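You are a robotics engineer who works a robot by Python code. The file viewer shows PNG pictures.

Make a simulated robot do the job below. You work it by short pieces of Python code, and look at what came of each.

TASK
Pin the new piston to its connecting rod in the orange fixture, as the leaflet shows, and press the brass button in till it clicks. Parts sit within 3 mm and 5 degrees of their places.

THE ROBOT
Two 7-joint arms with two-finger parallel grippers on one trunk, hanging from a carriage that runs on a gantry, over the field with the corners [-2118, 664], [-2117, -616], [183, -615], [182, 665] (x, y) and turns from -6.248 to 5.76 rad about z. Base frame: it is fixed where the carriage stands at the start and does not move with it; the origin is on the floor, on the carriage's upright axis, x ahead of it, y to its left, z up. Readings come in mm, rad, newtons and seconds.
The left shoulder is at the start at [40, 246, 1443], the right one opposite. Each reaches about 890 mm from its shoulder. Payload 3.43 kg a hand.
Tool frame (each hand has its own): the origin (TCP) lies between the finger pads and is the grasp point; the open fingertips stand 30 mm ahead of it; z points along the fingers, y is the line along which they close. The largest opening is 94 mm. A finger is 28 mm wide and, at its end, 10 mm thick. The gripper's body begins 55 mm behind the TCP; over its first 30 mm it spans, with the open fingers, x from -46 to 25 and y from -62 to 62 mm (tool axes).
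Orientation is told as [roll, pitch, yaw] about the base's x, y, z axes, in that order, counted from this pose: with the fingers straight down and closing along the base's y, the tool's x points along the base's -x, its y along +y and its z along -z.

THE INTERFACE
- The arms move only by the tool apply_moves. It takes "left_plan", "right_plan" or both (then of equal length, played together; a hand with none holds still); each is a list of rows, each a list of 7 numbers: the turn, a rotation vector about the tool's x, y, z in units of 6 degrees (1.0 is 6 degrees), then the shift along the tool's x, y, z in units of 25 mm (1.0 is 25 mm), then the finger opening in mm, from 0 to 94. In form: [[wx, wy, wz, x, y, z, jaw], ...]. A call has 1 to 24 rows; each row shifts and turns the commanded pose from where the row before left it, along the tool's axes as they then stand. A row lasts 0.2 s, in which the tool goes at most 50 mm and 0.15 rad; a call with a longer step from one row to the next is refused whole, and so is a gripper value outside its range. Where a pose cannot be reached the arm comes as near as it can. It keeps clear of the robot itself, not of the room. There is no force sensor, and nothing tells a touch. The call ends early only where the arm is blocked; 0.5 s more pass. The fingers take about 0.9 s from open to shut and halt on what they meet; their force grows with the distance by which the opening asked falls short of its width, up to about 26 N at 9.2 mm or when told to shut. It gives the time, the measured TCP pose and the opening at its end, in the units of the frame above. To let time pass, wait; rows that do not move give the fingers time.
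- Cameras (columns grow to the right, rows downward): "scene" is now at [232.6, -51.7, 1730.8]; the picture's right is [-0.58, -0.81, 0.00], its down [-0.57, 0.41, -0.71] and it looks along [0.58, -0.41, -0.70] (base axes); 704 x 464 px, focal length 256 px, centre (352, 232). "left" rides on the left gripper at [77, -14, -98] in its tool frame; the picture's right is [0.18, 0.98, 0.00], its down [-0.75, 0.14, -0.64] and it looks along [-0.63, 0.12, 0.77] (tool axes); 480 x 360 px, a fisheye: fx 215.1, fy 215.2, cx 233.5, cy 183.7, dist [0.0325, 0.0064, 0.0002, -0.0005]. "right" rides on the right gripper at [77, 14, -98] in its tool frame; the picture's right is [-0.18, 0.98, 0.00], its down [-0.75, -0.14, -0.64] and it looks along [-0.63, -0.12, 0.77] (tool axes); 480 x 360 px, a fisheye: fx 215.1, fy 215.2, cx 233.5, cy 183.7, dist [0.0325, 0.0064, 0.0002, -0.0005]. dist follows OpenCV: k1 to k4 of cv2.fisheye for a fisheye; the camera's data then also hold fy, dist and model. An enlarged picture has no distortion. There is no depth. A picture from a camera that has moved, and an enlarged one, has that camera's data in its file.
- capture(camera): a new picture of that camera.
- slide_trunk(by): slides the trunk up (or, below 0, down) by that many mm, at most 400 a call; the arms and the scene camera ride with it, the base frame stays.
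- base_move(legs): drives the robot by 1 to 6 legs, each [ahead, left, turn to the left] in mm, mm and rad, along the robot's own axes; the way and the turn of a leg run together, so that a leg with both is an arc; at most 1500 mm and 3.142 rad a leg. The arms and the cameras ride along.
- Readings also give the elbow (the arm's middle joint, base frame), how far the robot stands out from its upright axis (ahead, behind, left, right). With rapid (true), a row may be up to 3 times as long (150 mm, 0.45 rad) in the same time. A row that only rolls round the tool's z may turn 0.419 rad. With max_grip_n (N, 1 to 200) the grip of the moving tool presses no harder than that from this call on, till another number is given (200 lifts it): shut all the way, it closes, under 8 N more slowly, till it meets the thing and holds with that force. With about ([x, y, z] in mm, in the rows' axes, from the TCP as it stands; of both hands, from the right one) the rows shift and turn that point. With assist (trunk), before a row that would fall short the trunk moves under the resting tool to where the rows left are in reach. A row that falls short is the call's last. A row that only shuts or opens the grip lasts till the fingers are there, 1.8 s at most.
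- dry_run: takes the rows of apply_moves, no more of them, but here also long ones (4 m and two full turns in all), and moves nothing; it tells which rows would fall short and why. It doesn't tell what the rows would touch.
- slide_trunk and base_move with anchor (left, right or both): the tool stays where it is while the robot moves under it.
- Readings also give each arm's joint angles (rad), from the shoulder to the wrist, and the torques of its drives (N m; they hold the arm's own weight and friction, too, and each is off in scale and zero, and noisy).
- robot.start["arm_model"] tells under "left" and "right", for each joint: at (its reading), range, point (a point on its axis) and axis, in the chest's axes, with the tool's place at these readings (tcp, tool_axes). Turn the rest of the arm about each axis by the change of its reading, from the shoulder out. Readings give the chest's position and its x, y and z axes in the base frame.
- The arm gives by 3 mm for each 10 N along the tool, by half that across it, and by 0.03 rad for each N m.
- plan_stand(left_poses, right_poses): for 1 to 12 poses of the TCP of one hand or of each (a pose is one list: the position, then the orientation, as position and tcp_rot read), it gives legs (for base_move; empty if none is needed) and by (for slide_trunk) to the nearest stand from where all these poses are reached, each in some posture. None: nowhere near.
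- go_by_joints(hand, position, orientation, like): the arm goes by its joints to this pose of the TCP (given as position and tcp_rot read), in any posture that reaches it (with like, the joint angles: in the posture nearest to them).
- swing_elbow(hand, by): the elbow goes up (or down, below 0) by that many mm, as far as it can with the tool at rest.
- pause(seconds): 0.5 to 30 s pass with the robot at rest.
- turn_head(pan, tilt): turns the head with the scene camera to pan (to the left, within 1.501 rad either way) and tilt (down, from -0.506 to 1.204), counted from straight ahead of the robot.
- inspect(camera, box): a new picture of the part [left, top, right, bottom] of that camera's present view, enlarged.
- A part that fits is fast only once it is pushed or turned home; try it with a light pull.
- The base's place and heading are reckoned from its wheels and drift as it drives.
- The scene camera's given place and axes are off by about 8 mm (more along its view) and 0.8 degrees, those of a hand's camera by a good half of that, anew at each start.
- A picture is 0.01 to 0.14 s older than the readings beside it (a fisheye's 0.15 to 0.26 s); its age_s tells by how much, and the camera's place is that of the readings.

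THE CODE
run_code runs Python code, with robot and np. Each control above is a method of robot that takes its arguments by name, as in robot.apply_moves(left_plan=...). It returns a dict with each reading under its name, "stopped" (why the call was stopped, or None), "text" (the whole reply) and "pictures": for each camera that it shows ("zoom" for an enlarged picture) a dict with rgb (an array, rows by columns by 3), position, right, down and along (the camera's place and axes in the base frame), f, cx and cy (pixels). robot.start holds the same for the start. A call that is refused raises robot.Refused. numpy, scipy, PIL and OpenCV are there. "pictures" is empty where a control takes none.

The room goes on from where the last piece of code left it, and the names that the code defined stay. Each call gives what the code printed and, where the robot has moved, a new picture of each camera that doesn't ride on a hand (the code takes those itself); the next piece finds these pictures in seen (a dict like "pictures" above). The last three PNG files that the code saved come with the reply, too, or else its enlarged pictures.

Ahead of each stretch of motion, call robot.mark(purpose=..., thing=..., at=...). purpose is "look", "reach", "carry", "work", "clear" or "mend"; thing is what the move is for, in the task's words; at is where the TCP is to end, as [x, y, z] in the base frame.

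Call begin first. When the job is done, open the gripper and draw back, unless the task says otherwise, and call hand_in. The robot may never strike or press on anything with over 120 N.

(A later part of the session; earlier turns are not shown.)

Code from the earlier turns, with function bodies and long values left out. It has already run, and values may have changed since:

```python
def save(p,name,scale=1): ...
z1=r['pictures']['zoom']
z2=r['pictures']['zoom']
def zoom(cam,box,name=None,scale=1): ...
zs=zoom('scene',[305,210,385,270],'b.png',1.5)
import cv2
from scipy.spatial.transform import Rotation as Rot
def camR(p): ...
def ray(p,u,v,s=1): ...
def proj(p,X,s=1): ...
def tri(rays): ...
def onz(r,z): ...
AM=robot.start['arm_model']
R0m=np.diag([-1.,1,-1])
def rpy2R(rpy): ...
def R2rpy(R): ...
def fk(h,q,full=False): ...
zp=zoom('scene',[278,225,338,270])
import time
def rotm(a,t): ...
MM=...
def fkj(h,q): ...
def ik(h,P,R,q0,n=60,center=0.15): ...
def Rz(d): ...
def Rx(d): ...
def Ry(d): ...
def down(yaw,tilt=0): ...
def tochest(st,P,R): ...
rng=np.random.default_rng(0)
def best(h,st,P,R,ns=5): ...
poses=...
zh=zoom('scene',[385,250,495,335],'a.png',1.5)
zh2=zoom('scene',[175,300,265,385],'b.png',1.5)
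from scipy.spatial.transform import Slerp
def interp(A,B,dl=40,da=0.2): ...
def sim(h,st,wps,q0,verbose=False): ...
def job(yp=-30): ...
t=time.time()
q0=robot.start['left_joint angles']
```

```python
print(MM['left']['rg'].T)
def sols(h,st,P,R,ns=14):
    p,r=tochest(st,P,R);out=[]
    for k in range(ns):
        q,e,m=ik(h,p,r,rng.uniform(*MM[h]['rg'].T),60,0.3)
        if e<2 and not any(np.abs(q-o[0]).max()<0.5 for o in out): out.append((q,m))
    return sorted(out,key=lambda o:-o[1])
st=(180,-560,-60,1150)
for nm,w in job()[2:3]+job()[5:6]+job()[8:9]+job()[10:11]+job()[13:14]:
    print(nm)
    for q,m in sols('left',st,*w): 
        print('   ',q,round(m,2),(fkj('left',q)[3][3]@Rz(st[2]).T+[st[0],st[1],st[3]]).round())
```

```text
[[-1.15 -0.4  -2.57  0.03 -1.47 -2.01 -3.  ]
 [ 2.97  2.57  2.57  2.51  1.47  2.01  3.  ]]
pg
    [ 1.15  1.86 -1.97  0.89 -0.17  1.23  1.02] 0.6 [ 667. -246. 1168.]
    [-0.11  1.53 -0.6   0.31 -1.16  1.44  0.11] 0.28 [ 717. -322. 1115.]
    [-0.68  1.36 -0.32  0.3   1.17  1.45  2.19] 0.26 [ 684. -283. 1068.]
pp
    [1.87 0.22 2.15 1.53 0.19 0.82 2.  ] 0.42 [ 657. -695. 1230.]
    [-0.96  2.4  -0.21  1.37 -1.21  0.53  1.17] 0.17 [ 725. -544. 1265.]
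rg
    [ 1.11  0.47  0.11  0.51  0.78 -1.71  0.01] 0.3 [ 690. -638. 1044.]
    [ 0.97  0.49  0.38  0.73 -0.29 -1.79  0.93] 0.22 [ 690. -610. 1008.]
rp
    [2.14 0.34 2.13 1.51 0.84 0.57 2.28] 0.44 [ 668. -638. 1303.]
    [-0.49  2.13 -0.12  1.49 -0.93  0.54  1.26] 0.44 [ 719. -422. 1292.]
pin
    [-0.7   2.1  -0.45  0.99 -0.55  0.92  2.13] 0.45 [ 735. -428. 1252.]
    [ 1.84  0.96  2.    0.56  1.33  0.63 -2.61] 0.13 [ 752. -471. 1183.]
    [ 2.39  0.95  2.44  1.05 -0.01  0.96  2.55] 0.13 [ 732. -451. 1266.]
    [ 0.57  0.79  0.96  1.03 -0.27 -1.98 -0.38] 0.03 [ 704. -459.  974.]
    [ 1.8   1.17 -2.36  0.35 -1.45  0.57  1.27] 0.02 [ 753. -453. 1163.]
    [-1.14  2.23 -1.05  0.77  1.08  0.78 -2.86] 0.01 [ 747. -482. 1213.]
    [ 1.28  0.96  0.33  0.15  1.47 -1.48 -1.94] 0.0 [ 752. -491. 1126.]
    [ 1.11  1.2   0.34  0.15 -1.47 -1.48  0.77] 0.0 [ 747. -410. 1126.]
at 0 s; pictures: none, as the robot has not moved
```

```python
def job2(var,ry,yp):
  if var=='B': pz=[('pre',([996,-240,940],down(-83.5,-45))),('pg',([996,-305,869],down(-83.5,-45))),('up',([980,-350,960],down(-86,-20))),('over',([935,-452,940],down(-90,45))),('pp',([935,-452,892],down(-90,45))),('out',([935,-520,980],down(-80,30)))]
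  else: pz=[('pre',([996,-240,930],down(96.5,55))),('pg',([996,-305,867],down(96.5,55))),('up',([980,-350,960],down(94,30))),('over',([935,-452,940],down(90,-35))),('pp',([935,-452,892],down(90,-35))),('out',([935,-520,980],down(85,-20)))]
  return pz+[('rpre',([1005,-778,950],down(ry))),('rg',([1005,-778,862],down(ry))),('rup',([1000,-760,960],down(ry-12))),('rp',([935,-590,905],down(ry-102))),('rp2',([935,-540,905],down(ry-102))),('up',([935,-500,990],down((ry-102+yp)/2))),
 ('pin',([1046,-432,895],down(yp))),('pinup',([1000,-440,1010],down(yp))),('ins',([935,-445,950],down(yp))),('up',([935,-400,1000],down(yp))),('btn',([982,-225,862],down(yp))),('up',([935,-445,1000],down(yp)))]
t=time.time()
qr=robot.start['right_joint angles']
for var,ry,yp in (('A',12,0),('A',192,60),('B',12,0)):
  for hd,y,z in ((50,-400,1150),(65,-430,1150),(65,-430,1050),(80,-480,1100)):
        o=sim('right',(180,y,hd,z),[('in',([850,-400,1050],down(60 if var=='A' else -20)))]+job2(var,ry,yp),qr);print('R',var,ry,hd,y,z,o[:,0].round(2),'err',o[:,1].max().round(1),o[:,1].argmax())
ql=[-0.6,2.1,-0.3,1.8,-0.9,0.5,1.2]
for var,ry,yp in (('B',12,-45),):
  for hd,y,z in ((-50,-600,1150),(-60,-600,1150),(-60,-600,1050),(-75,-600,1100),(-75,-550,1100),(-90,-520,1100)):
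        o=sim('left',(180,y,hd,z),[('in',([850,-500,1050],down(-80)))]+job2(var,ry,yp),ql);print('L',var,ry,hd,y,z,o[:,0].round(2),'err',o[:,1].max().round(1),o[:,1].argmax())
print(time.time()-t)
```

```text
R A 12 50 -400 1150 [0.26 0.   0.   0.   0.11 0.26 0.   0.   0.24 0.45 0.   0.   0.   0.   0.17 0.31 0.26 0.   0.  ] err 387.5 1
R A 12 65 -430 1150 [0.2  0.   0.   0.   0.27 0.54 0.35 0.35 0.51 0.39 0.   0.   0.   0.08 0.2  0.23 0.22 0.   0.15] err 279.1 11
R A 12 65 -430 1050 [0.07 0.   0.   0.   0.21 0.47 0.28 0.26 0.45 0.42 0.   0.   0.   0.13 0.21 0.2  0.19 0.17 0.14] err 309.4 11
R A 12 80 -480 1100 [0.08 0.   0.   0.   0.14 0.22 0.05 0.07 0.47 0.39 0.   0.   0.   0.1  0.23 0.25 0.21 0.23 0.14] err 298.8 11
R A 192 50 -400 1150 [0.26 0.   0.   0.   0.11 0.26 0.   0.   0.33 0.49 0.36 0.41 0.36 0.   0.13 0.22 0.2  0.   0.  ] err 387.5 1
R A 192 65 -430 1150 [0.2  0.   0.   0.   0.27 0.54 0.35 0.35 0.59 0.46 0.4  0.46 0.36 0.34 0.37 0.39 0.36 0.03 0.31] err 226.4 1
R A 192 65 -430 1050 [0.07 0.   0.   0.   0.21 0.47 0.28 0.25 0.44 0.35 0.28 0.33 0.19 0.27 0.16 0.22 0.17 0.15 0.18] err 266.3 1
R A 192 80 -480 1100 [0.08 0.   0.   0.   0.14 0.22 0.05 0.09 0.39 0.31 0.19 0.25 0.17 0.3  0.28 0.26 0.23 0.35 0.19] err 110.5 1
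R B 12 50 -400 1150 [0. 0. 0. 0. 0. 0. 0. 0. 0. 0. 0. 0. 0. 0. 0. 0. 0. 0. 0.] err 830.1 7
R B 12 65 -430 1150 [0.   0.   0.   0.   0.   0.   0.   0.   0.18 0.22 0.16 0.12 0.   0.05 0.   0.   0.   0.   0.  ] err 959.2 5
R B 12 65 -430 1050 [0.   0.   0.   0.   0.   0.   0.   0.   0.2  0.25 0.   0.   0.   0.   0.   0.   0.   0.   0.  ] err 881.8 4
R B 12 80 -480 1100 [0.   0.   0.   0.   0.   0.   0.   0.   0.   0.03 0.18 0.12 0.   0.09 0.12 0.   0.   0.   0.  ] err 974.8 3
L B 12 -50 -600 1150 [0.23 0.36 0.57 0.54 0.   0.03 0.   0.   0.   0.   0.   0.32 0.32 0.09 0.28 0.36 0.36 0.45 0.35] err 181.5 8
L B 12 -60 -600 1150 [0.17 0.19 0.42 0.46 0.16 0.22 0.14 0.   0.   0.   0.25 0.47 0.36 0.44 0.4  0.41 0.32 0.41 0.34] err 88.6 8
L B 12 -60 -600 1050 [0.02 0.12 0.41 0.34 0.02 0.1  0.   0.   0.   0.   0.11 0.3  0.19 0.27 0.21 0.24 0.16 0.26 0.16] err 38.2 7
L B 12 -75 -600 1100 [0.   0.   0.08 0.24 0.09 0.22 0.12 0.19 0.17 0.19 0.25 0.27 0.14 0.27 0.27 0.18 0.11 0.21 0.12] err 51.2 1
L B 12 -75 -550 1100 [0.   0.01 0.43 0.27 0.22 0.3  0.15 0.18 0.13 0.22 0.26 0.31 0.18 0.29 0.27 0.21 0.12 0.2  0.14] err 2.7 0
L B 12 -90 -520 1100 [0.   0.   0.   0.   0.11 0.19 0.04 0.12 0.22 0.17 0.21 0.15 0.02 0.15 0.19 0.04 0.   0.05 0.  ] err 86.7 1
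16.099223613739014
at 0 s; pictures: none, as the robot has not moved
```

```python
t=time.time()
for hd in (-68,-73,-78):
  for y in (-520,-555,-590):
    for z in (1130,1190):
        o=sim('left',(180,y,hd,z),[('in',([900,-500,1030],down(-80)))]+job2('B',12,-45),ql)[1:];print(hd,y,z,o[:,0].round(2),'err',o[:,1].max().round(1),o[:,1].argmax(),'min',o[:,0].min().round(2))
print(time.time()-t)
```

```text
-68 -520 1130 [0.24 0.53 0.4  0.17 0.24 0.13 0.   0.   0.   0.26 0.44 0.31 0.4  0.35 0.36 0.24 0.32 0.28] err 97.0 7 min 0.0
-68 -520 1190 [0.3  0.36 0.46 0.14 0.17 0.23 0.   0.   0.   0.19 0.54 0.4  0.5  0.39 0.43 0.34 0.41 0.39] err 161.0 7 min 0.0
-68 -555 1130 [0.21 0.56 0.39 0.19 0.27 0.16 0.05 0.   0.06 0.34 0.43 0.29 0.39 0.35 0.34 0.23 0.31 0.26] err 39.5 7 min 0.0
-68 -555 1190 [0.23 0.22 0.45 0.16 0.26 0.27 0.   0.   0.   0.3  0.53 0.38 0.48 0.4  0.44 0.32 0.4  0.36] err 116.1 7 min 0.0
-68 -590 1130 [0.09 0.32 0.33 0.13 0.25 0.17 0.18 0.   0.15 0.32 0.41 0.27 0.38 0.35 0.31 0.22 0.31 0.24] err 2.2 7 min 0.0
-68 -590 1190 [0.   0.   0.43 0.28 0.33 0.29 0.06 0.   0.03 0.4  0.51 0.35 0.47 0.41 0.41 0.3  0.39 0.33] err 112.4 0 min 0.0
-73 -520 1130 [0.16 0.46 0.33 0.17 0.27 0.18 0.06 0.   0.07 0.33 0.41 0.27 0.37 0.33 0.3  0.19 0.26 0.23] err 38.4 7 min 0.0
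-73 -520 1190 [0.22 0.3  0.39 0.11 0.24 0.26 0.   0.   0.   0.35 0.51 0.35 0.46 0.43 0.39 0.27 0.34 0.32] err 115.1 7 min 0.0
-73 -555 1130 [0.13 0.42 0.31 0.22 0.29 0.19 0.16 0.01 0.18 0.29 0.38 0.24 0.35 0.32 0.27 0.17 0.25 0.2 ] err 0.0 0 min 0.01
-73 -555 1190 [0.   0.14 0.37 0.21 0.29 0.3  0.09 0.   0.06 0.37 0.48 0.32 0.43 0.42 0.36 0.25 0.33 0.29] err 64.4 7 min 0.0
-73 -590 1130 [0.   0.11 0.32 0.25 0.31 0.21 0.19 0.12 0.22 0.26 0.35 0.21 0.33 0.32 0.25 0.16 0.25 0.19] err 41.6 0 min 0.0
-73 -590 1190 [0.   0.   0.37 0.32 0.34 0.32 0.13 0.   0.18 0.32 0.45 0.29 0.41 0.4  0.34 0.23 0.28 0.27] err 112.4 1 min 0.0
-78 -520 1130 [0.08 0.39 0.26 0.19 0.28 0.21 0.15 0.03 0.21 0.26 0.36 0.21 0.32 0.3  0.23 0.13 0.2  0.17] err 0.0 0 min 0.03
-78 -520 1190 [0.14 0.23 0.31 0.12 0.24 0.29 0.09 0.   0.07 0.33 0.46 0.29 0.4  0.38 0.32 0.2  0.28 0.25] err 63.2 7 min 0.0
-78 -555 1130 [0.06 0.25 0.23 0.19 0.33 0.19 0.18 0.12 0.2  0.24 0.32 0.18 0.29 0.29 0.2  0.11 0.2  0.14] err 2.4 0 min 0.06
-78 -555 1190 [0.   0.   0.3  0.27 0.31 0.33 0.13 0.   0.21 0.26 0.42 0.25 0.37 0.36 0.29 0.18 0.26 0.22] err 63.7 0 min 0.0
-78 -590 1130 [0.04 0.   0.02 0.12 0.26 0.23 0.2  0.16 0.18 0.24 0.28 0.15 0.27 0.29 0.18 0.11 0.2  0.13] err 51.0 0 min 0.0
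-78 -590 1190 [0. 0. 0. 0. 0. 0. 0. 0. 0. 0. 0. 0. 0. 0. 0. 0. 0. 0.] err 1339.9 3 min 0.0
16.25356936454773
at 0 s; pictures: none, as the robot has not moved
```

```python
def arc(dx,dy,th):
    M=np.array([[np.sin(th),-(1-np.cos(th))],[1-np.cos(th),np.sin(th)]])/th
    return np.linalg.solve(M,[dx,dy])
th=np.radians(-73)
v=arc(70,-290,th); rest=Rz(73)[:2,:2]@np.array([178-70-1,-565+290-1])
print(v,rest)
robot.mark(purpose='reach',thing='piston',at=[996,-305,869])
r=robot.base_move(legs=[[float(v[0]),float(v[1]),float(th)],[float(rest[0]),float(rest[1]),0.0]])
print(r['text'])
r=robot.turn_head(pan=1.45,tilt=0.85)
print(r['text'])
```

```text
[ 245.01 -205.07] [295.22  21.63]
clock: 5.5
left_position: [418.8, -1123.9, 1102.0]
left_tcp_rot: [-0.001, 0.0, -1.277]
left_grip_width: 93.7
left_joint angles: [0.663, -0.199, -0.19, 1.223, -0.106, -1.913, 0.374]
left_joint torques: [19.43, -2.91, -2.91, 9.25, -0.21, 0.0, -0.27]
left_elbow: [417.8, -774.7, 1202.4]
right_position: [-78.3, -1039.1, 1173.1]
right_tcp_rot: [0.0, -0.001, -1.279]
right_grip_width: 94.0
right_joint angles: [-0.707, 2.058, 0.471, 2.157, -1.129, 0.147, 2.466]
right_joint torques: [18.4, 12.8, 9.81, -3.42, -0.08, 0.03, 0.02]
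right_elbow: [-293.9, -889.6, 1555.3]
trunk travel left (down, up): [-596.0, 185.0]
robot x, y, heading: [171.6, -564.7, -1.272]
stands out: [654.0, 94.0, 314.0, 623.0]
chest position: [173.3, -567.2, 1444.1]
chest axes: [[0.2889, -0.9574, 0.0002], [0.9574, 0.2889, 0.0], [-0.0001, 0.0002, 1.0]]
head pan, tilt: [-0.62, 0.777]
cut short: leg 1
clock: 7.8
left_position: [419.0, -1124.2, 1101.9]
left_tcp_rot: [-0.001, 0.0, -1.277]
left_grip_width: 93.7
left_joint angles: [0.663, -0.199, -0.19, 1.223, -0.106, -1.913, 0.374]
left_joint torques: [19.73, -3.57, -1.97, 9.01, -0.21, 0.01, -0.28]
left_elbow: [417.8, -774.7, 1202.4]
right_position: [-78.2, -1039.4, 1173.0]
right_tcp_rot: [0.0, -0.001, -1.279]
right_grip_width: 94.0
right_joint angles: [-0.707, 2.058, 0.471, 2.157, -1.129, 0.147, 2.466]
right_joint torques: [18.19, 12.86, 9.73, -3.5, -0.11, 0.04, 0.0]
right_elbow: [-293.9, -889.6, 1555.3]
trunk travel left (down, up): [-596.0, 185.0]
robot x, y, heading: [171.8, -565.2, -1.272]
stands out: [654.0, 94.0, 314.0, 623.0]
chest position: [173.4, -567.5, 1444.1]
chest axes: [[0.2888, -0.9574, 0.0], [0.9574, 0.2888, 0.0], [0.0, 0.0, 1.0]]
head pan, tilt: [1.45, 0.85]
at 8 s; pictures: scene
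```

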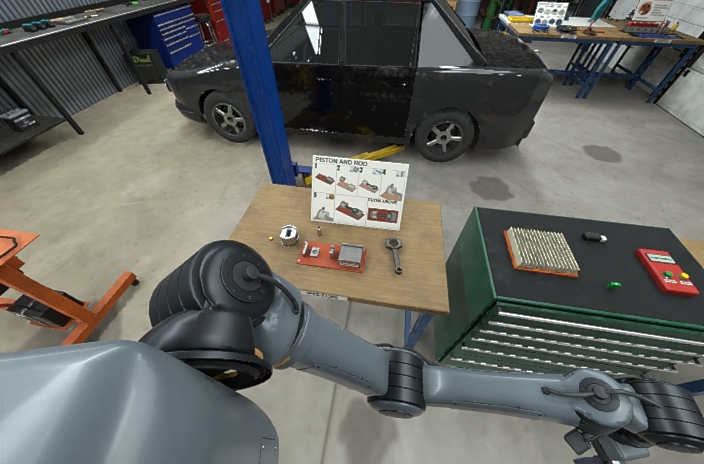

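```python
S1=seen['scene'];print({k:v for k,v in S1.items() if k!='rgb'})
s1a=zoom('scene',[262,210,342,275],'a.png',1.5)
s1b=zoom('scene',[325,220,415,285],'b.png',1.5)
s1c=zoom('scene',[305,150,415,235],'c.png',1.5)
```

```text
{'position': array([ 303.7, -706.2, 1724.5]), 'right': array([ 0.17, -0.99,  0.  ]), 'down': array([-0.74, -0.13, -0.66]), 'along': array([ 0.65,  0.11, -0.75]), 'f': 256.4, 'cx': 352.0, 'cy': 232.0, 'age_s': 0.029}
at 8 s; pictures: a.png, b.png, c.png
```

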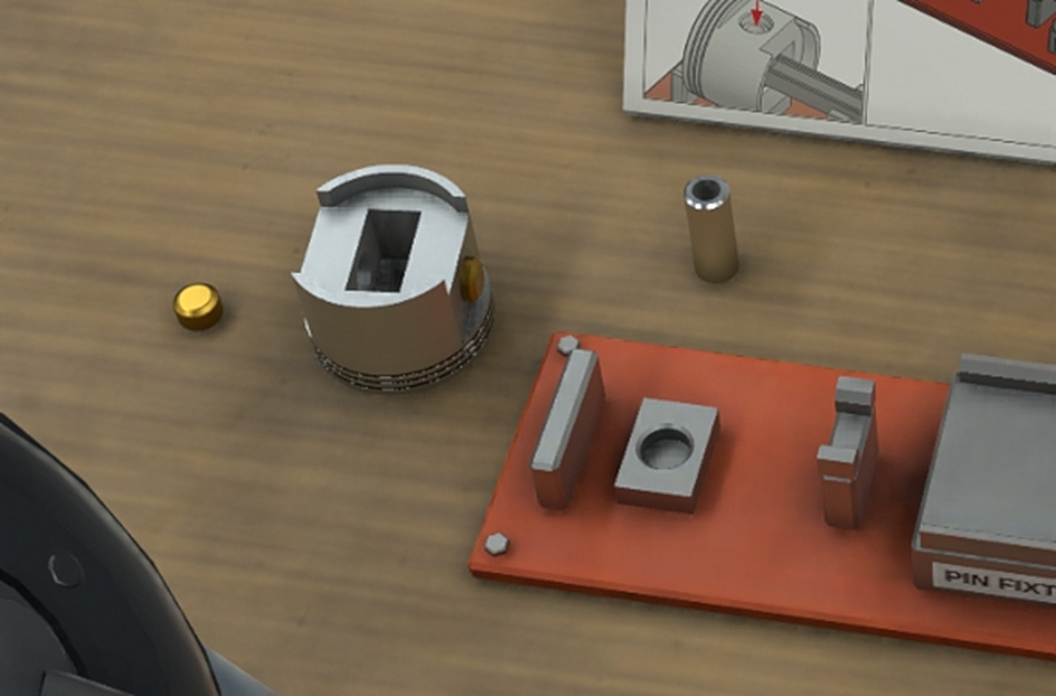

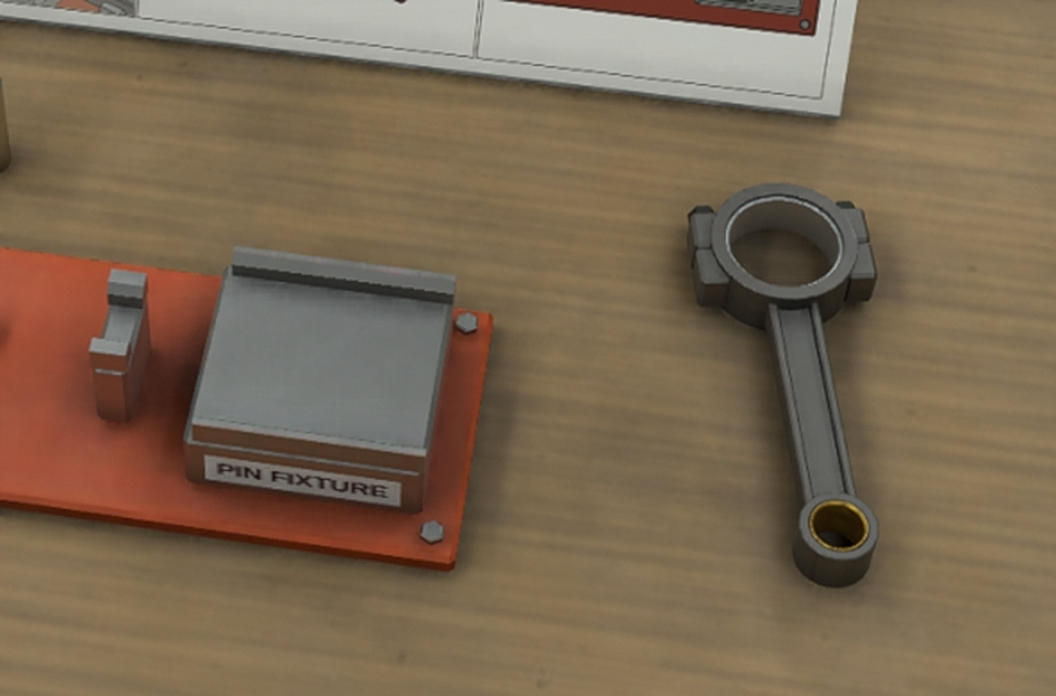

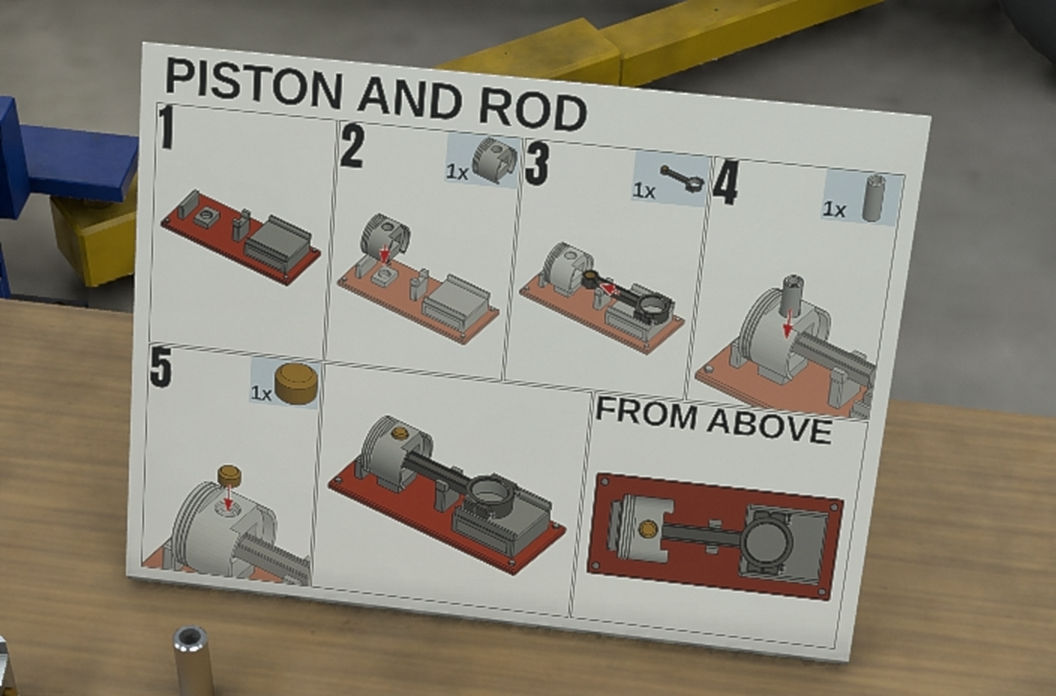

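```python
pp={'bolt near-left':((335,578),(497,544)),'bolt far-left':((202,419),(568,344)),'seat':((383,421),(665,446)),'pin top':((215,220),(707,189)),'seat c1':((386,371),(718,407)),'seat c2':((324,401),(645,399)),'seat c3':((383,471),(615,487)),'seat c4':((448,436),(693,497))}
for k,(a,b) in pp.items(): print(k,tri([ray(zs,*a,1.5),ray(s1a,*b,1.5)]))
print('leaf TL',tri([ray(z1,149,151),ray(s1c,143,42,1.5)]))
print('leaf TR',tri([ray(z1,493,34),ray(s1c,931,116,1.5)]))
print('leaf BR',tri([ray(z1,565,281),ray(s1c,848,660,1.5)]))
print('rod small',tri([ray(z2,643,134),ray(s1b,839,524,1.5)]))
print('rod big',tri([ray(z2,531,71),ray(s1b,783,241,1.5)]))
print('btn',tri([ray(zp,176,578,1.5),ray(s1a,197,298,1.5)]))
for a,b in (((338,319),(369,210)),((401,282),(420,211)),((486,365),(400,292)),((423,403),(345,290))): print('pocket',tri([ray(zp,*a,1.5),ray(s1a,*b,1.5)]))
zoom('scene',[362,200,408,230],'a.png',1.5)
zoom('scene',[330,196,370,228],'b.png',1.5)
```

```text
bolt near-left (array([ 874.25, -384.54,  849.43]), [4.8, 4.8])
bolt far-left (array([ 973.5 , -383.53,  851.12]), [4.5, 4.5])
seat (array([ 925.15, -438.7 ,  857.81]), [4.7, 4.7])
pin top (array([1036.1 , -429.39,  886.46]), [4.4, 4.4])
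seat c1 (array([ 947.74, -454.34,  857.49]), [4.6, 4.6])
seat c2 (array([ 946.29, -424.77,  858.95]), [5.1, 5.1])
seat c3 (array([ 902.79, -424.68,  857.71]), [4.9, 4.9])
seat c4 (array([ 904.01, -455.67,  856.85]), [4.9, 4.9])
leaf TL (array([1264.23, -364.63, 1101.58]), [3.4, 3.4])
leaf TR (array([1274.1 , -785.64, 1097.89]), [4.3, 4.3])
leaf BR (array([1122.55, -785.49,  840.89]), [5.3, 5.3])
rod small (array([ 902.19, -794.69,  854.41]), [5.2, 5.2])
rod big (array([1034.06, -764.94,  856.98]), [5.4, 5.4])
btn (array([ 971.31, -223.65,  850.21]), [4.3, 4.3])
pocket (array([1001.32, -295.17,  885.96]), [4.3, 4.3])
pocket (array([1003.54, -316.43,  886.63]), [4.1, 4.1])
pocket (array([ 961.97, -321.8 ,  884.86]), [4.2, 4.2])
pocket (array([ 958.44, -300.19,  885.98]), [4.3, 4.3])
at 8 s; pictures: a.png, b.png
```

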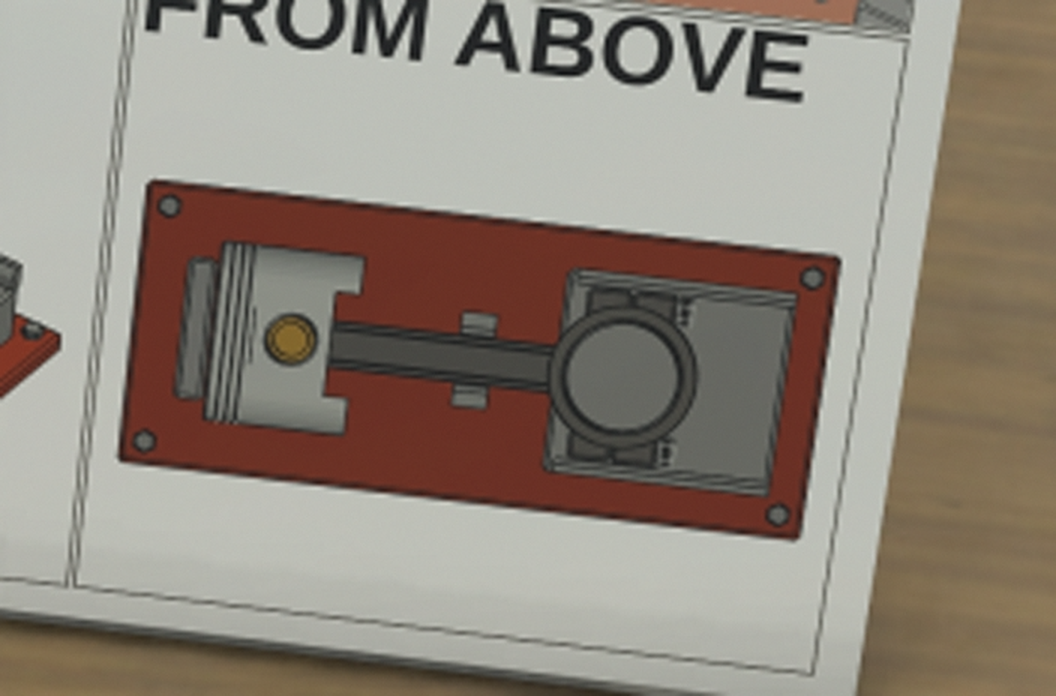

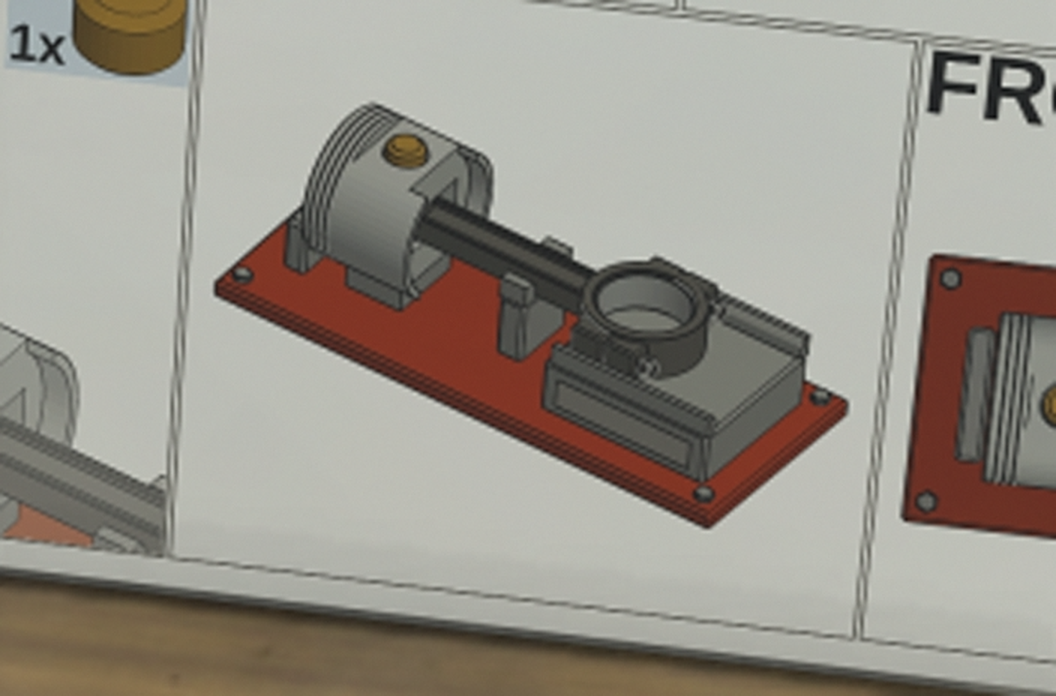

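```python
ZT=838
st=(173.4,-567.5,-73.2,1124)
W1=([880,-620,1030],down(-50,0))
q=np.array(ql)
q,e,m=ik('left',*tochest(st,*W1),q,80,0.3);print(q,e,m)
qW1=q.copy()
o=sim('left',st,[('w1',W1),('w2',([930,-400,1000],down(-80,0))),('w3',([970,-270,960],down(-83,-15))),('pre',([975,-250,925],down(-83,-45))),('pg',([981,-301,877],down(-83,-45))),('up',([960,-350,960],down(-86,-20))),('over',([925,-446,940],down(-90,45))),('pp',([925,-446,900],down(-90,45))),('out',([925,-520,980],down(-80,30))),('rpre',([995,-773,950],down(13))),('rg',([995,-773,872],down(13)))],q,True)
# joint-space straight path from now to there
qa=np.array(r['left_joint angles'])
for t in np.linspace(0,1,9):
    p,_,_,pts=fkj('left',qa+(qW1-qa)*t);print((Rz(st[2])@p+[st[0],st[1],1444]).round(),(Rz(st[2])@pts[3]+[st[0],st[1],1444]).round())
```

```text
[ 0.26  2.36 -0.65  1.73 -1.15  0.7   1.92] 3.502674556995971e-13 0.2081167527270824
w1 [ 0.26  2.36 -0.65  1.73 -1.15  0.7   1.92] 0.21 0.0 elbow [ 652. -428. 1349.] wrist [ 880. -620. 1220.]
w2 [ 0.44  2.42 -1.27  1.52 -0.95  0.78  0.95] 0.14 0.0 elbow [ 631. -377. 1340.] wrist [ 930. -400. 1190.]
w3 [ 0.68  2.23 -1.73  1.   -0.75  1.12  0.62] 0.21 0.0 elbow [ 662. -339. 1263.] wrist [ 964. -221. 1144.]
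pre [ 1.27  2.09 -2.18  0.54 -0.47  1.61  0.69] 0.38 0.0 elbow [ 672. -307. 1151.] wrist [ 959. -117. 1059.]
pg [ 1.32  2.11 -2.1   0.72 -0.59  1.39  0.61] 0.46 0.0 elbow [ 670. -304. 1146.] wrist [ 965. -168. 1011.]
up [ 0.77  2.29 -1.54  1.21 -0.9   0.98  0.62] 0.28 0.0 elbow [ 645. -323. 1268.] wrist [ 955. -285. 1139.]
over [-0.36  2.27 -0.75  1.56 -1.26  0.43  1.07] 0.2 0.0 elbow [ 709. -543. 1304.] wrist [ 925. -580. 1074.]
pp [-0.46  2.22 -0.72  1.55 -1.18  0.42  1.14] 0.29 0.0 elbow [ 721. -554. 1283.] wrist [ 925. -580. 1034.]
out [-0.33  2.38 -0.72  1.49 -1.18  0.76  1.18] 0.19 0.0 elbow [ 687. -555. 1334.] wrist [ 941. -614. 1145.]
rpre [-0.84  2.21  0.13  0.85 -1.2   0.83  2.84] 0.16 0.0 elbow [ 729. -622. 1238.] wrist [ 995. -773. 1140.]
rg [-1.    2.12  0.29  0.88 -1.11  0.7   2.91] 0.09 0.0 elbow [ 743. -615. 1198.] wrist [ 995. -773. 1062.]
[  419. -1124.  1103.] [ 417. -774. 1202.]
[  586. -1134.  1077.] [ 516. -735. 1186.]
[  725. -1113.  1087.] [ 606. -678. 1197.]
[  823. -1071.  1114.] [ 680. -613. 1238.]
[  884. -1008.  1141.] [ 730. -548. 1304.]
[ 918. -923. 1169.] [ 754. -491. 1389.]
[ 930. -820. 1207.] [ 747. -450. 1485.]
[ 919. -712. 1267.] [ 713. -428. 1582.]
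[ 880. -620. 1350.] [ 652. -428. 1669.]
at 8 s; pictures: none, as the robot has not moved
```

```python
robot.mark(purpose='reach',thing='piston',at=[981,-301,877])
r=robot.go_by_joints(hand='left',position=[880,-620,1350],orientation=[float(a) for a in R2rpy(W1[1])],like=[float(a) for a in qW1])
print(r['stopped'],r['left_position'],r['left_tcp_rot'],r['left_joint angles'],r['chest position'])
if r['stopped'] is None and abs(r['left_position'][2]-1350)<20:
    r=robot.slide_trunk(by=-320)
    print(r['text'])
def pose(r): return np.array(r['left_position'],float),rpy2R(r['left_tcp_rot'])
V={}
def cap(key,cam='left',box=None,name=None,scale=2):
    r=robot.inspect(camera=cam,box=box) if box else robot.capture(camera=cam)
    p=r['pictures']['zoom' if box else cam]; p['cam']=cam; V[key]=p
    if name: save(p,name,scale)
    return p
rr=robot.capture(camera='left');print(rr.keys())
p=cap('w1',name='a.png')
```

```text
None [878.7, -621.2, 1349.7] [0.002, -0.002, -0.874] [0.29, 2.332, -0.637, 1.724, -1.199, 0.674, 1.902] [173.6, -568.8, 1441.7]
clock: 17.9
left_position: [880.7, -620.5, 1031.2]
left_tcp_rot: [0.003, -0.001, -0.874]
left_grip_width: 93.7
left_joint angles: [0.283, 2.339, -0.642, 1.73, -1.182, 0.677, 1.911]
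left_joint torques: [4.21, 17.73, 4.7, -5.42, -0.11, -0.06, -0.16]
left_elbow: [655.3, -420.0, 1341.7]
right_position: [-77.8, -1040.2, 851.4]
right_tcp_rot: [0.0, -0.001, -1.279]
right_grip_width: 94.0
right_joint angles: [-0.71, 2.056, 0.473, 2.157, -1.127, 0.143, 2.466]
right_joint torques: [17.57, 13.56, 9.47, -3.82, -0.01, -0.05, -0.01]
right_elbow: [-292.3, -888.0, 1238.2]
trunk travel left (down, up): [-276.0, 505.0]
robot x, y, heading: [171.8, -565.2, -1.272]
stands out: [433.0, 94.0, 724.0, 623.0]
chest position: [173.5, -567.1, 1125.4]
chest axes: [[0.2888, -0.9574, 0.0001], [0.9574, 0.2888, 0.0001], [-0.0001, 0.0001, 1.0]]
head pan, tilt: [1.45, 0.85]
dict_keys(['stopped', 'text', 'taken', 'pictures'])
at 18 s; pictures: scene, a.png
```

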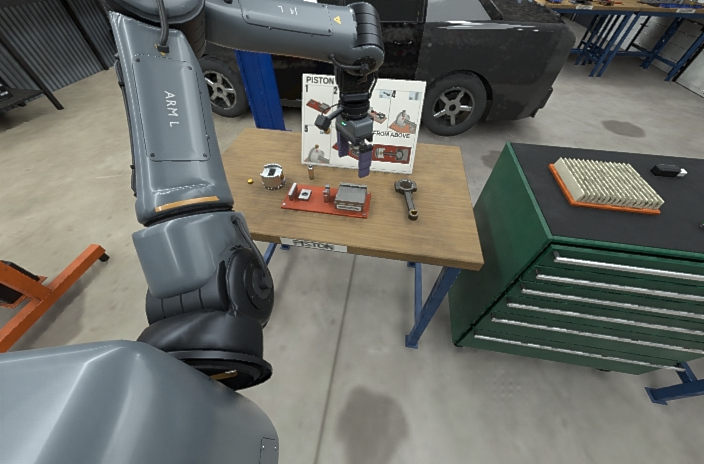

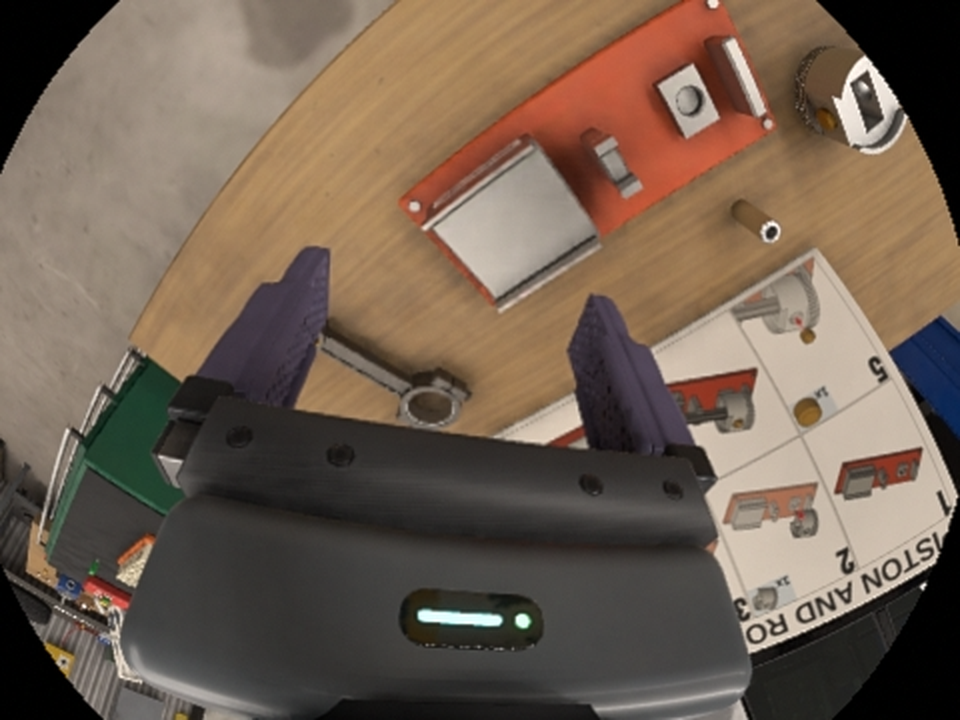

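```python
from PIL import ImageDraw
LAST={'r':r}
def look(key,X,rad,cam='left',base=None):
    base=base or V['_'+cam]
    X=np.array(X,float);d=np.linalg.norm(X-base['position']);uv=proj(base,X)[0]
    pts=proj(base,X+rad*np.array([[a,b,c] for a in(-1,0,1) for b in(-1,0,1) for c in (-1,0,1) if abs(a)+abs(b)+abs(c)==1]))
    h=np.abs(pts-uv).max()*1.1;W,H=(480,360) if cam!='scene' else (704,464)
    box=[int(max(0,uv[0]-h)),int(max(0,uv[1]-h)),int(min(W,uv[0]+h+1)),int(min(H,uv[1]+h+1))]
    p=cap(key,cam,box); p['tool']=pose(LAST['r']); p['X']=X; p['rad']=rad
    return p
def virt(p,N=900,X=None,rad=None,up=None):
    X=p['X'] if X is None else np.array(X,float); rad=rad or p['rad']
    o=np.array(p['position'],float);a=X-o;d=np.linalg.norm(a);a/=d
    if up is None: up=np.array([0,0,1.]) if abs(a[2])<0.8 else np.array([1.,0,0])
    rt=np.cross(a,up);rt/=np.linalg.norm(rt);dn=np.cross(a,rt)
    f=N/2*d/rad;c=(N-1)/2
    u,v=np.meshgrid(np.arange(N),np.arange(N));D=a+((u-c)/f)[...,None]*rt+((v-c)/f)[...,None]*dn
    uv=proj(p,o+D.reshape(-1,3)*100).reshape(N,N,2).astype(np.float32)
    rgb=cv2.remap(p['rgb'],uv[...,0],uv[...,1],cv2.INTER_CUBIC)
    q=dict(rgb=rgb,position=o,right=rt,down=dn,along=a,f=f,cx=c,cy=c,src=p,cam=p['cam'])
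    return q
VV={}
def show(key,name,**k):
    q=virt(V[key],**k);VV[key]=q;save(q,name);return q
def fresh():
    cap('_left');cap('_scene','scene')
fresh()
look('w1_seat',[925,-430,858],75);look('w1_tray',[925,-590,875],85);look('w1_pis',[981,-308,870],55);look('w1_pin',[1036,-429,865],40);look('w1_rod',[970,-780,850],105)
look('s2_seat',[925,-430,858],90,'scene');look('s2_tray',[925,-590,875],90,'scene');look('s2_pis',[981,-290,870],90,'scene');look('s2_rod',[970,-780,850],105,'scene');look('s2_pin',[1036,-429,865],60,'scene')
show('w1_seat','a.png');show('w1_tray','b.png');show('w1_pis','c.png');
print(V['_left']['position'],pose(r)[0]+pose(r)[1]@[77,-14,-98], (V['_left']['position']-pose(r)[0])@pose(r)[1], pose(r)[1].T@camR(V['_left']))
```

```text
[ 819.5 -572.5 1128.1] [ 820.26 -570.55 1129.08] [ 75.99 -15.84 -97.02] [[ 0.18 -0.75 -0.63]
 [ 0.98  0.14  0.12]
 [ 0.   -0.64  0.77]]
at 18 s; pictures: a.png, b.png, c.png
```

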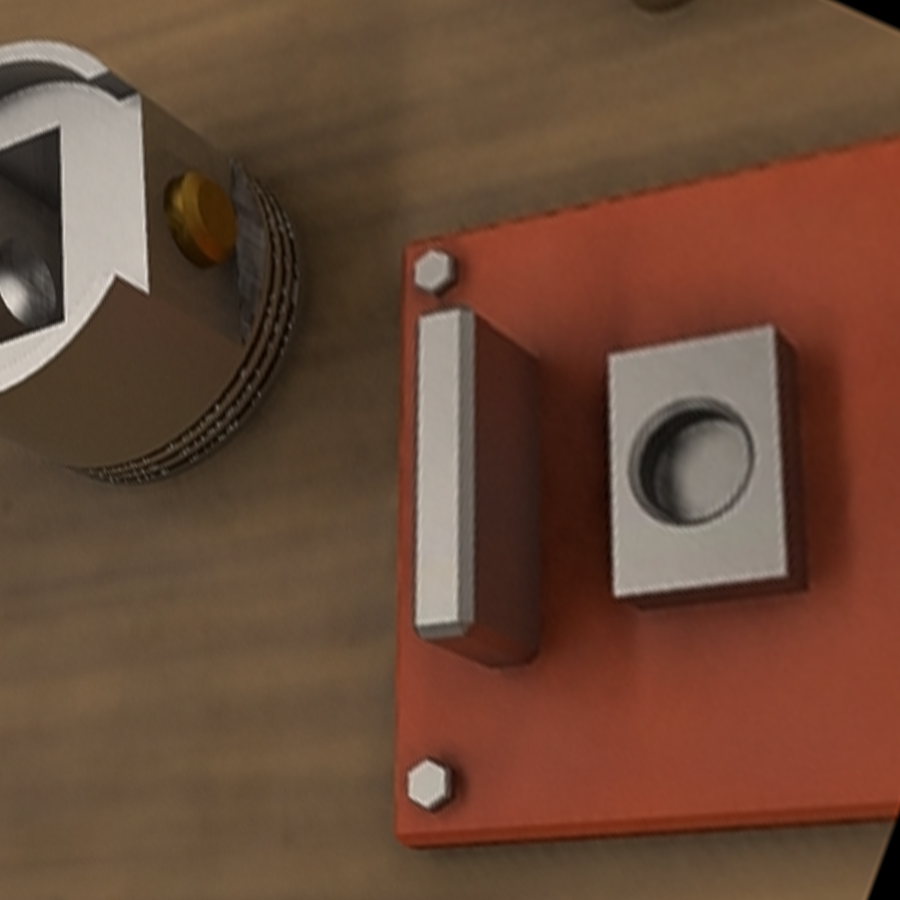

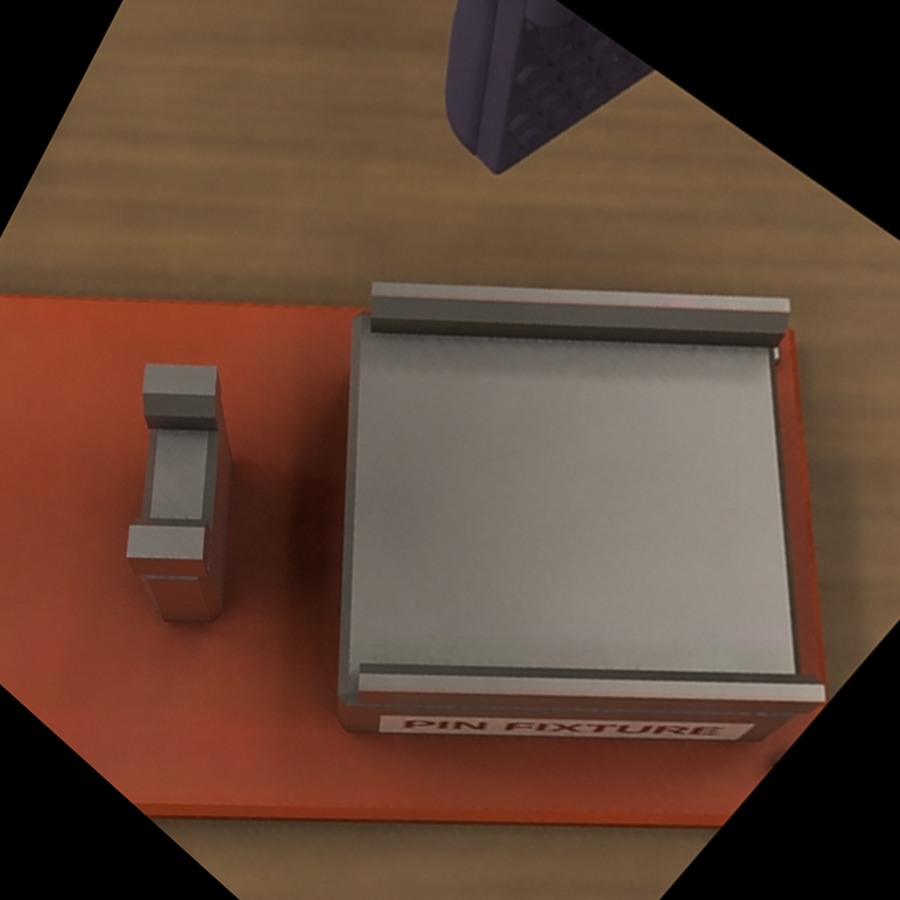

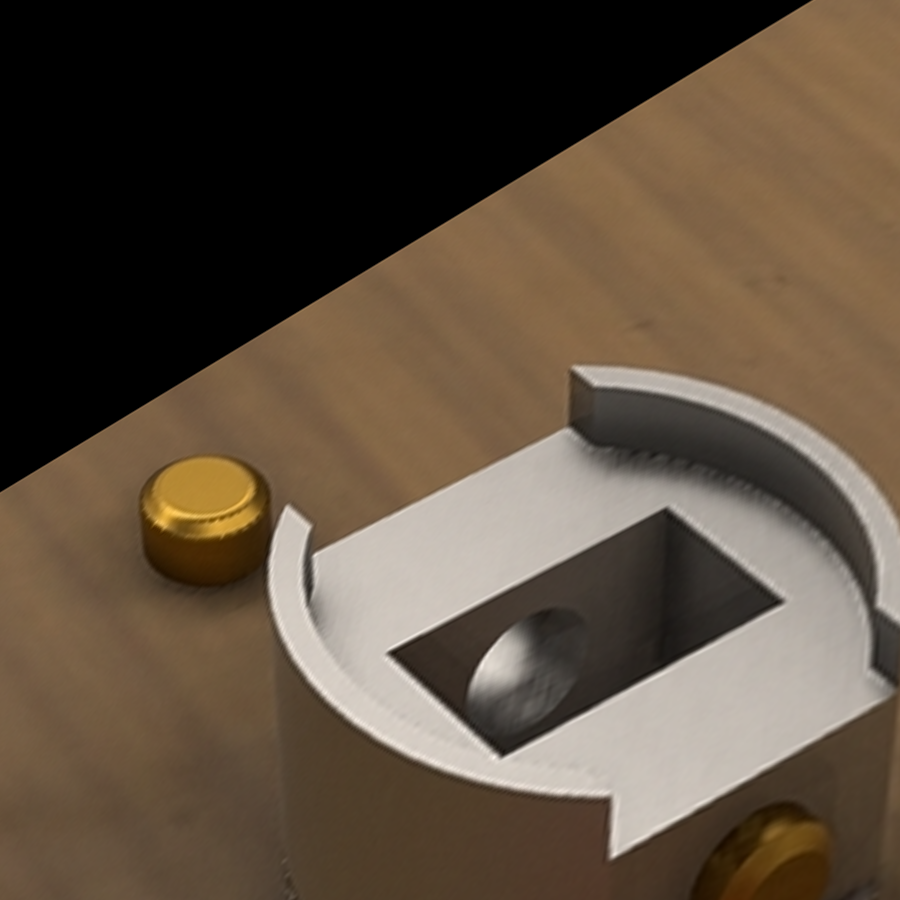

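```python
from scipy.interpolate import PchipInterpolator
CMD={'P':np.array([880,-620,1030.]),'R':W1[1].copy(),'g':94}
def path(wps,v=32,w=0.11,ease=True,minrows=2):
    Ps=[CMD['P']]+[np.array(x[0],float) for x in wps];Rs=[CMD['R']]+[x[1] for x in wps]
    L=[max(np.linalg.norm(Ps[i+1]-Ps[i])/v,Rot.from_matrix(Rs[i].T@Rs[i+1]).magnitude()/w,1e-3) for i in range(len(wps))]
    s=np.r_[0,np.cumsum(L)];n=int(max(minrows,np.ceil(s[-1]+(1.5 if ease else 0))))
    wt=np.ones(n)
    if ease and n>=4: wt[0]=0.5;wt[-1]=0.35;wt[-2]=0.75
    tt=np.clip(np.cumsum(wt)/wt.sum()*s[-1],0,s[-1])
    Pi=PchipInterpolator(s,np.array(Ps))(tt) if len(wps)>1 else Ps[0]+np.outer(tt/s[-1],Ps[1]-Ps[0])
    Ri=Slerp(s,Rot.from_matrix(np.array(Rs)))(tt).as_matrix()
    return list(zip(Pi,Ri))
def rows_of(pl,g=None):
    P,R=CMD['P'],CMD['R'];rows=[];n=len(pl)
    for i,(p,r) in enumerate(pl):
        gi=CMD['g'] if g is None else (g[i] if hasattr(g,'__len__') else g)
        rows.append([float(a) for a in np.r_[np.degrees(Rot.from_matrix(R.T@r).as_rotvec())/6,R.T@(p-P)/25,gi]]);P,R=p,r
    return rows
def report(r):
    P,R=pose(r)
    print('stopped',r['stopped'],'pos',P,'err',P-CMD['P'],'rot err(deg)',np.degrees(Rot.from_matrix(R@CMD['R'].T).as_rotvec()),'grip',r['left_grip_width'],'q',r['left_joint angles'],'tq',r['left_joint torques'],'chest',r['chest position'][2])
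    ex=[l for l in r['text'].split('\n') if not l.startswith(('left_','right_','clock','trunk travel','robot x','stands out','chest','head pan'))]
    if ex: print(ex)
def play(pl,g=None,**kw):
    rows=rows_of(pl,g)
    for i in range(0,len(rows),24):
        r=robot.apply_moves(left_plan=rows[i:i+24],**kw);LAST['r']=r
        if r['stopped']: break
    CMD['P'],CMD['R']=np.array(pl[-1][0]),pl[-1][1];CMD['g']=rows[-1][6]
    report(r);return r
def go(wps,g=None,v=32,w=0.11,minrows=2,**kw): return play(path(wps,v,w,minrows=minrows),g,**kw)
def dry(wps,**k):
    rows=rows_of(path(wps,**k));print(len(rows),robot.dry_run(left_plan=rows[:24])['text'])
W2=([940,-420,1000],down(-78,0))
dry([W2])
r=go([W2])
fresh();save(V['_left'],'a.png',2)
print((V['_left']['position']-pose(r)[0])@pose(r)[1],(V['_left']['position']-CMD['P'])@CMD['R'])
```

```text
9 every row is in reach
stopped None pos [ 941.6 -419.8 1000.3] err [1.6 0.2 0.3] rot err(deg) [-0.25  0.06 -0.09] grip 93.7 q [0.389, 2.388, -1.222, 1.487, -0.953, 0.796, 1.009] tq [-3.14, 20.66, 3.58, -6.06, -0.34, -0.1, -0.27] chest 1125.3
["left joints allow a turn about the tool's z of: [5.236, -2.094]"]
[ 77.18 -15.73 -97.98] [ 77.46 -13.8  -98.  ]
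at 20 s; pictures: scene, a.png
```

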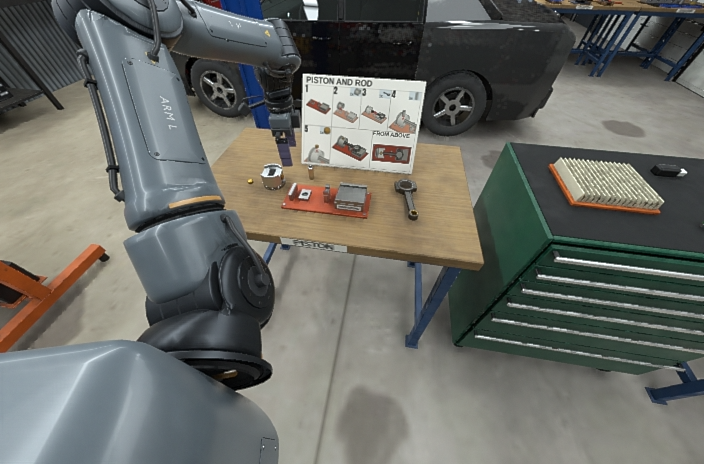

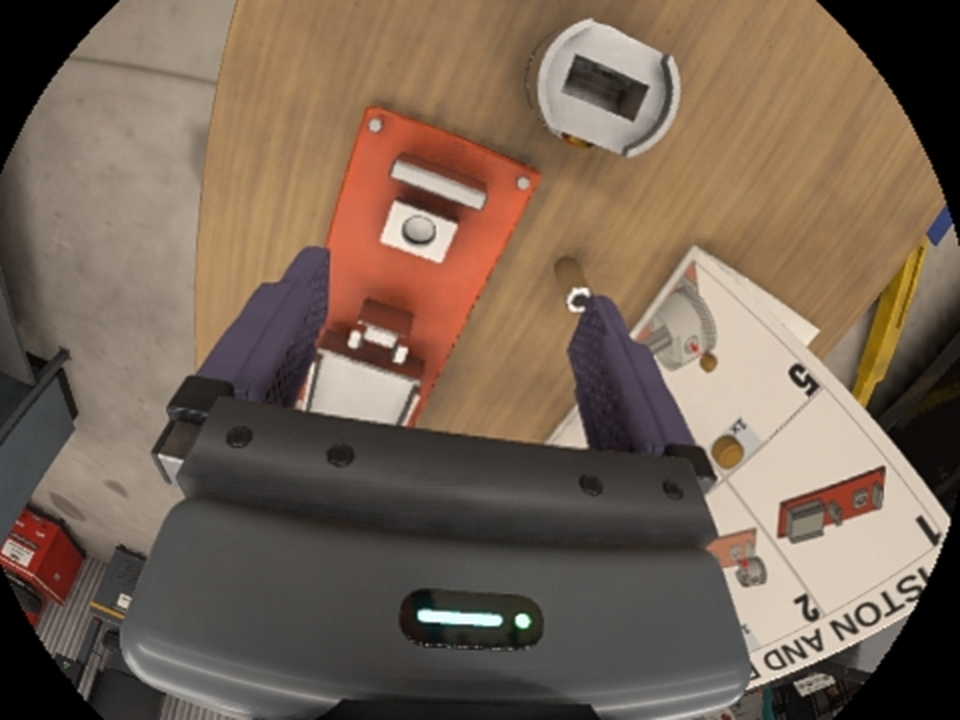

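```python
look('w2_seat',[922,-440,858],75);look('w2_pis',[978,-328,870],55);look('w2_pin',[1032,-445,865],40);look('w2_fork',[922,-550,875],60)
show('w2_seat','a.png');show('w2_pis','b.png');show('w2_fork','c.png');
```

```text
at 20 s; pictures: a.png, b.png, c.png
```

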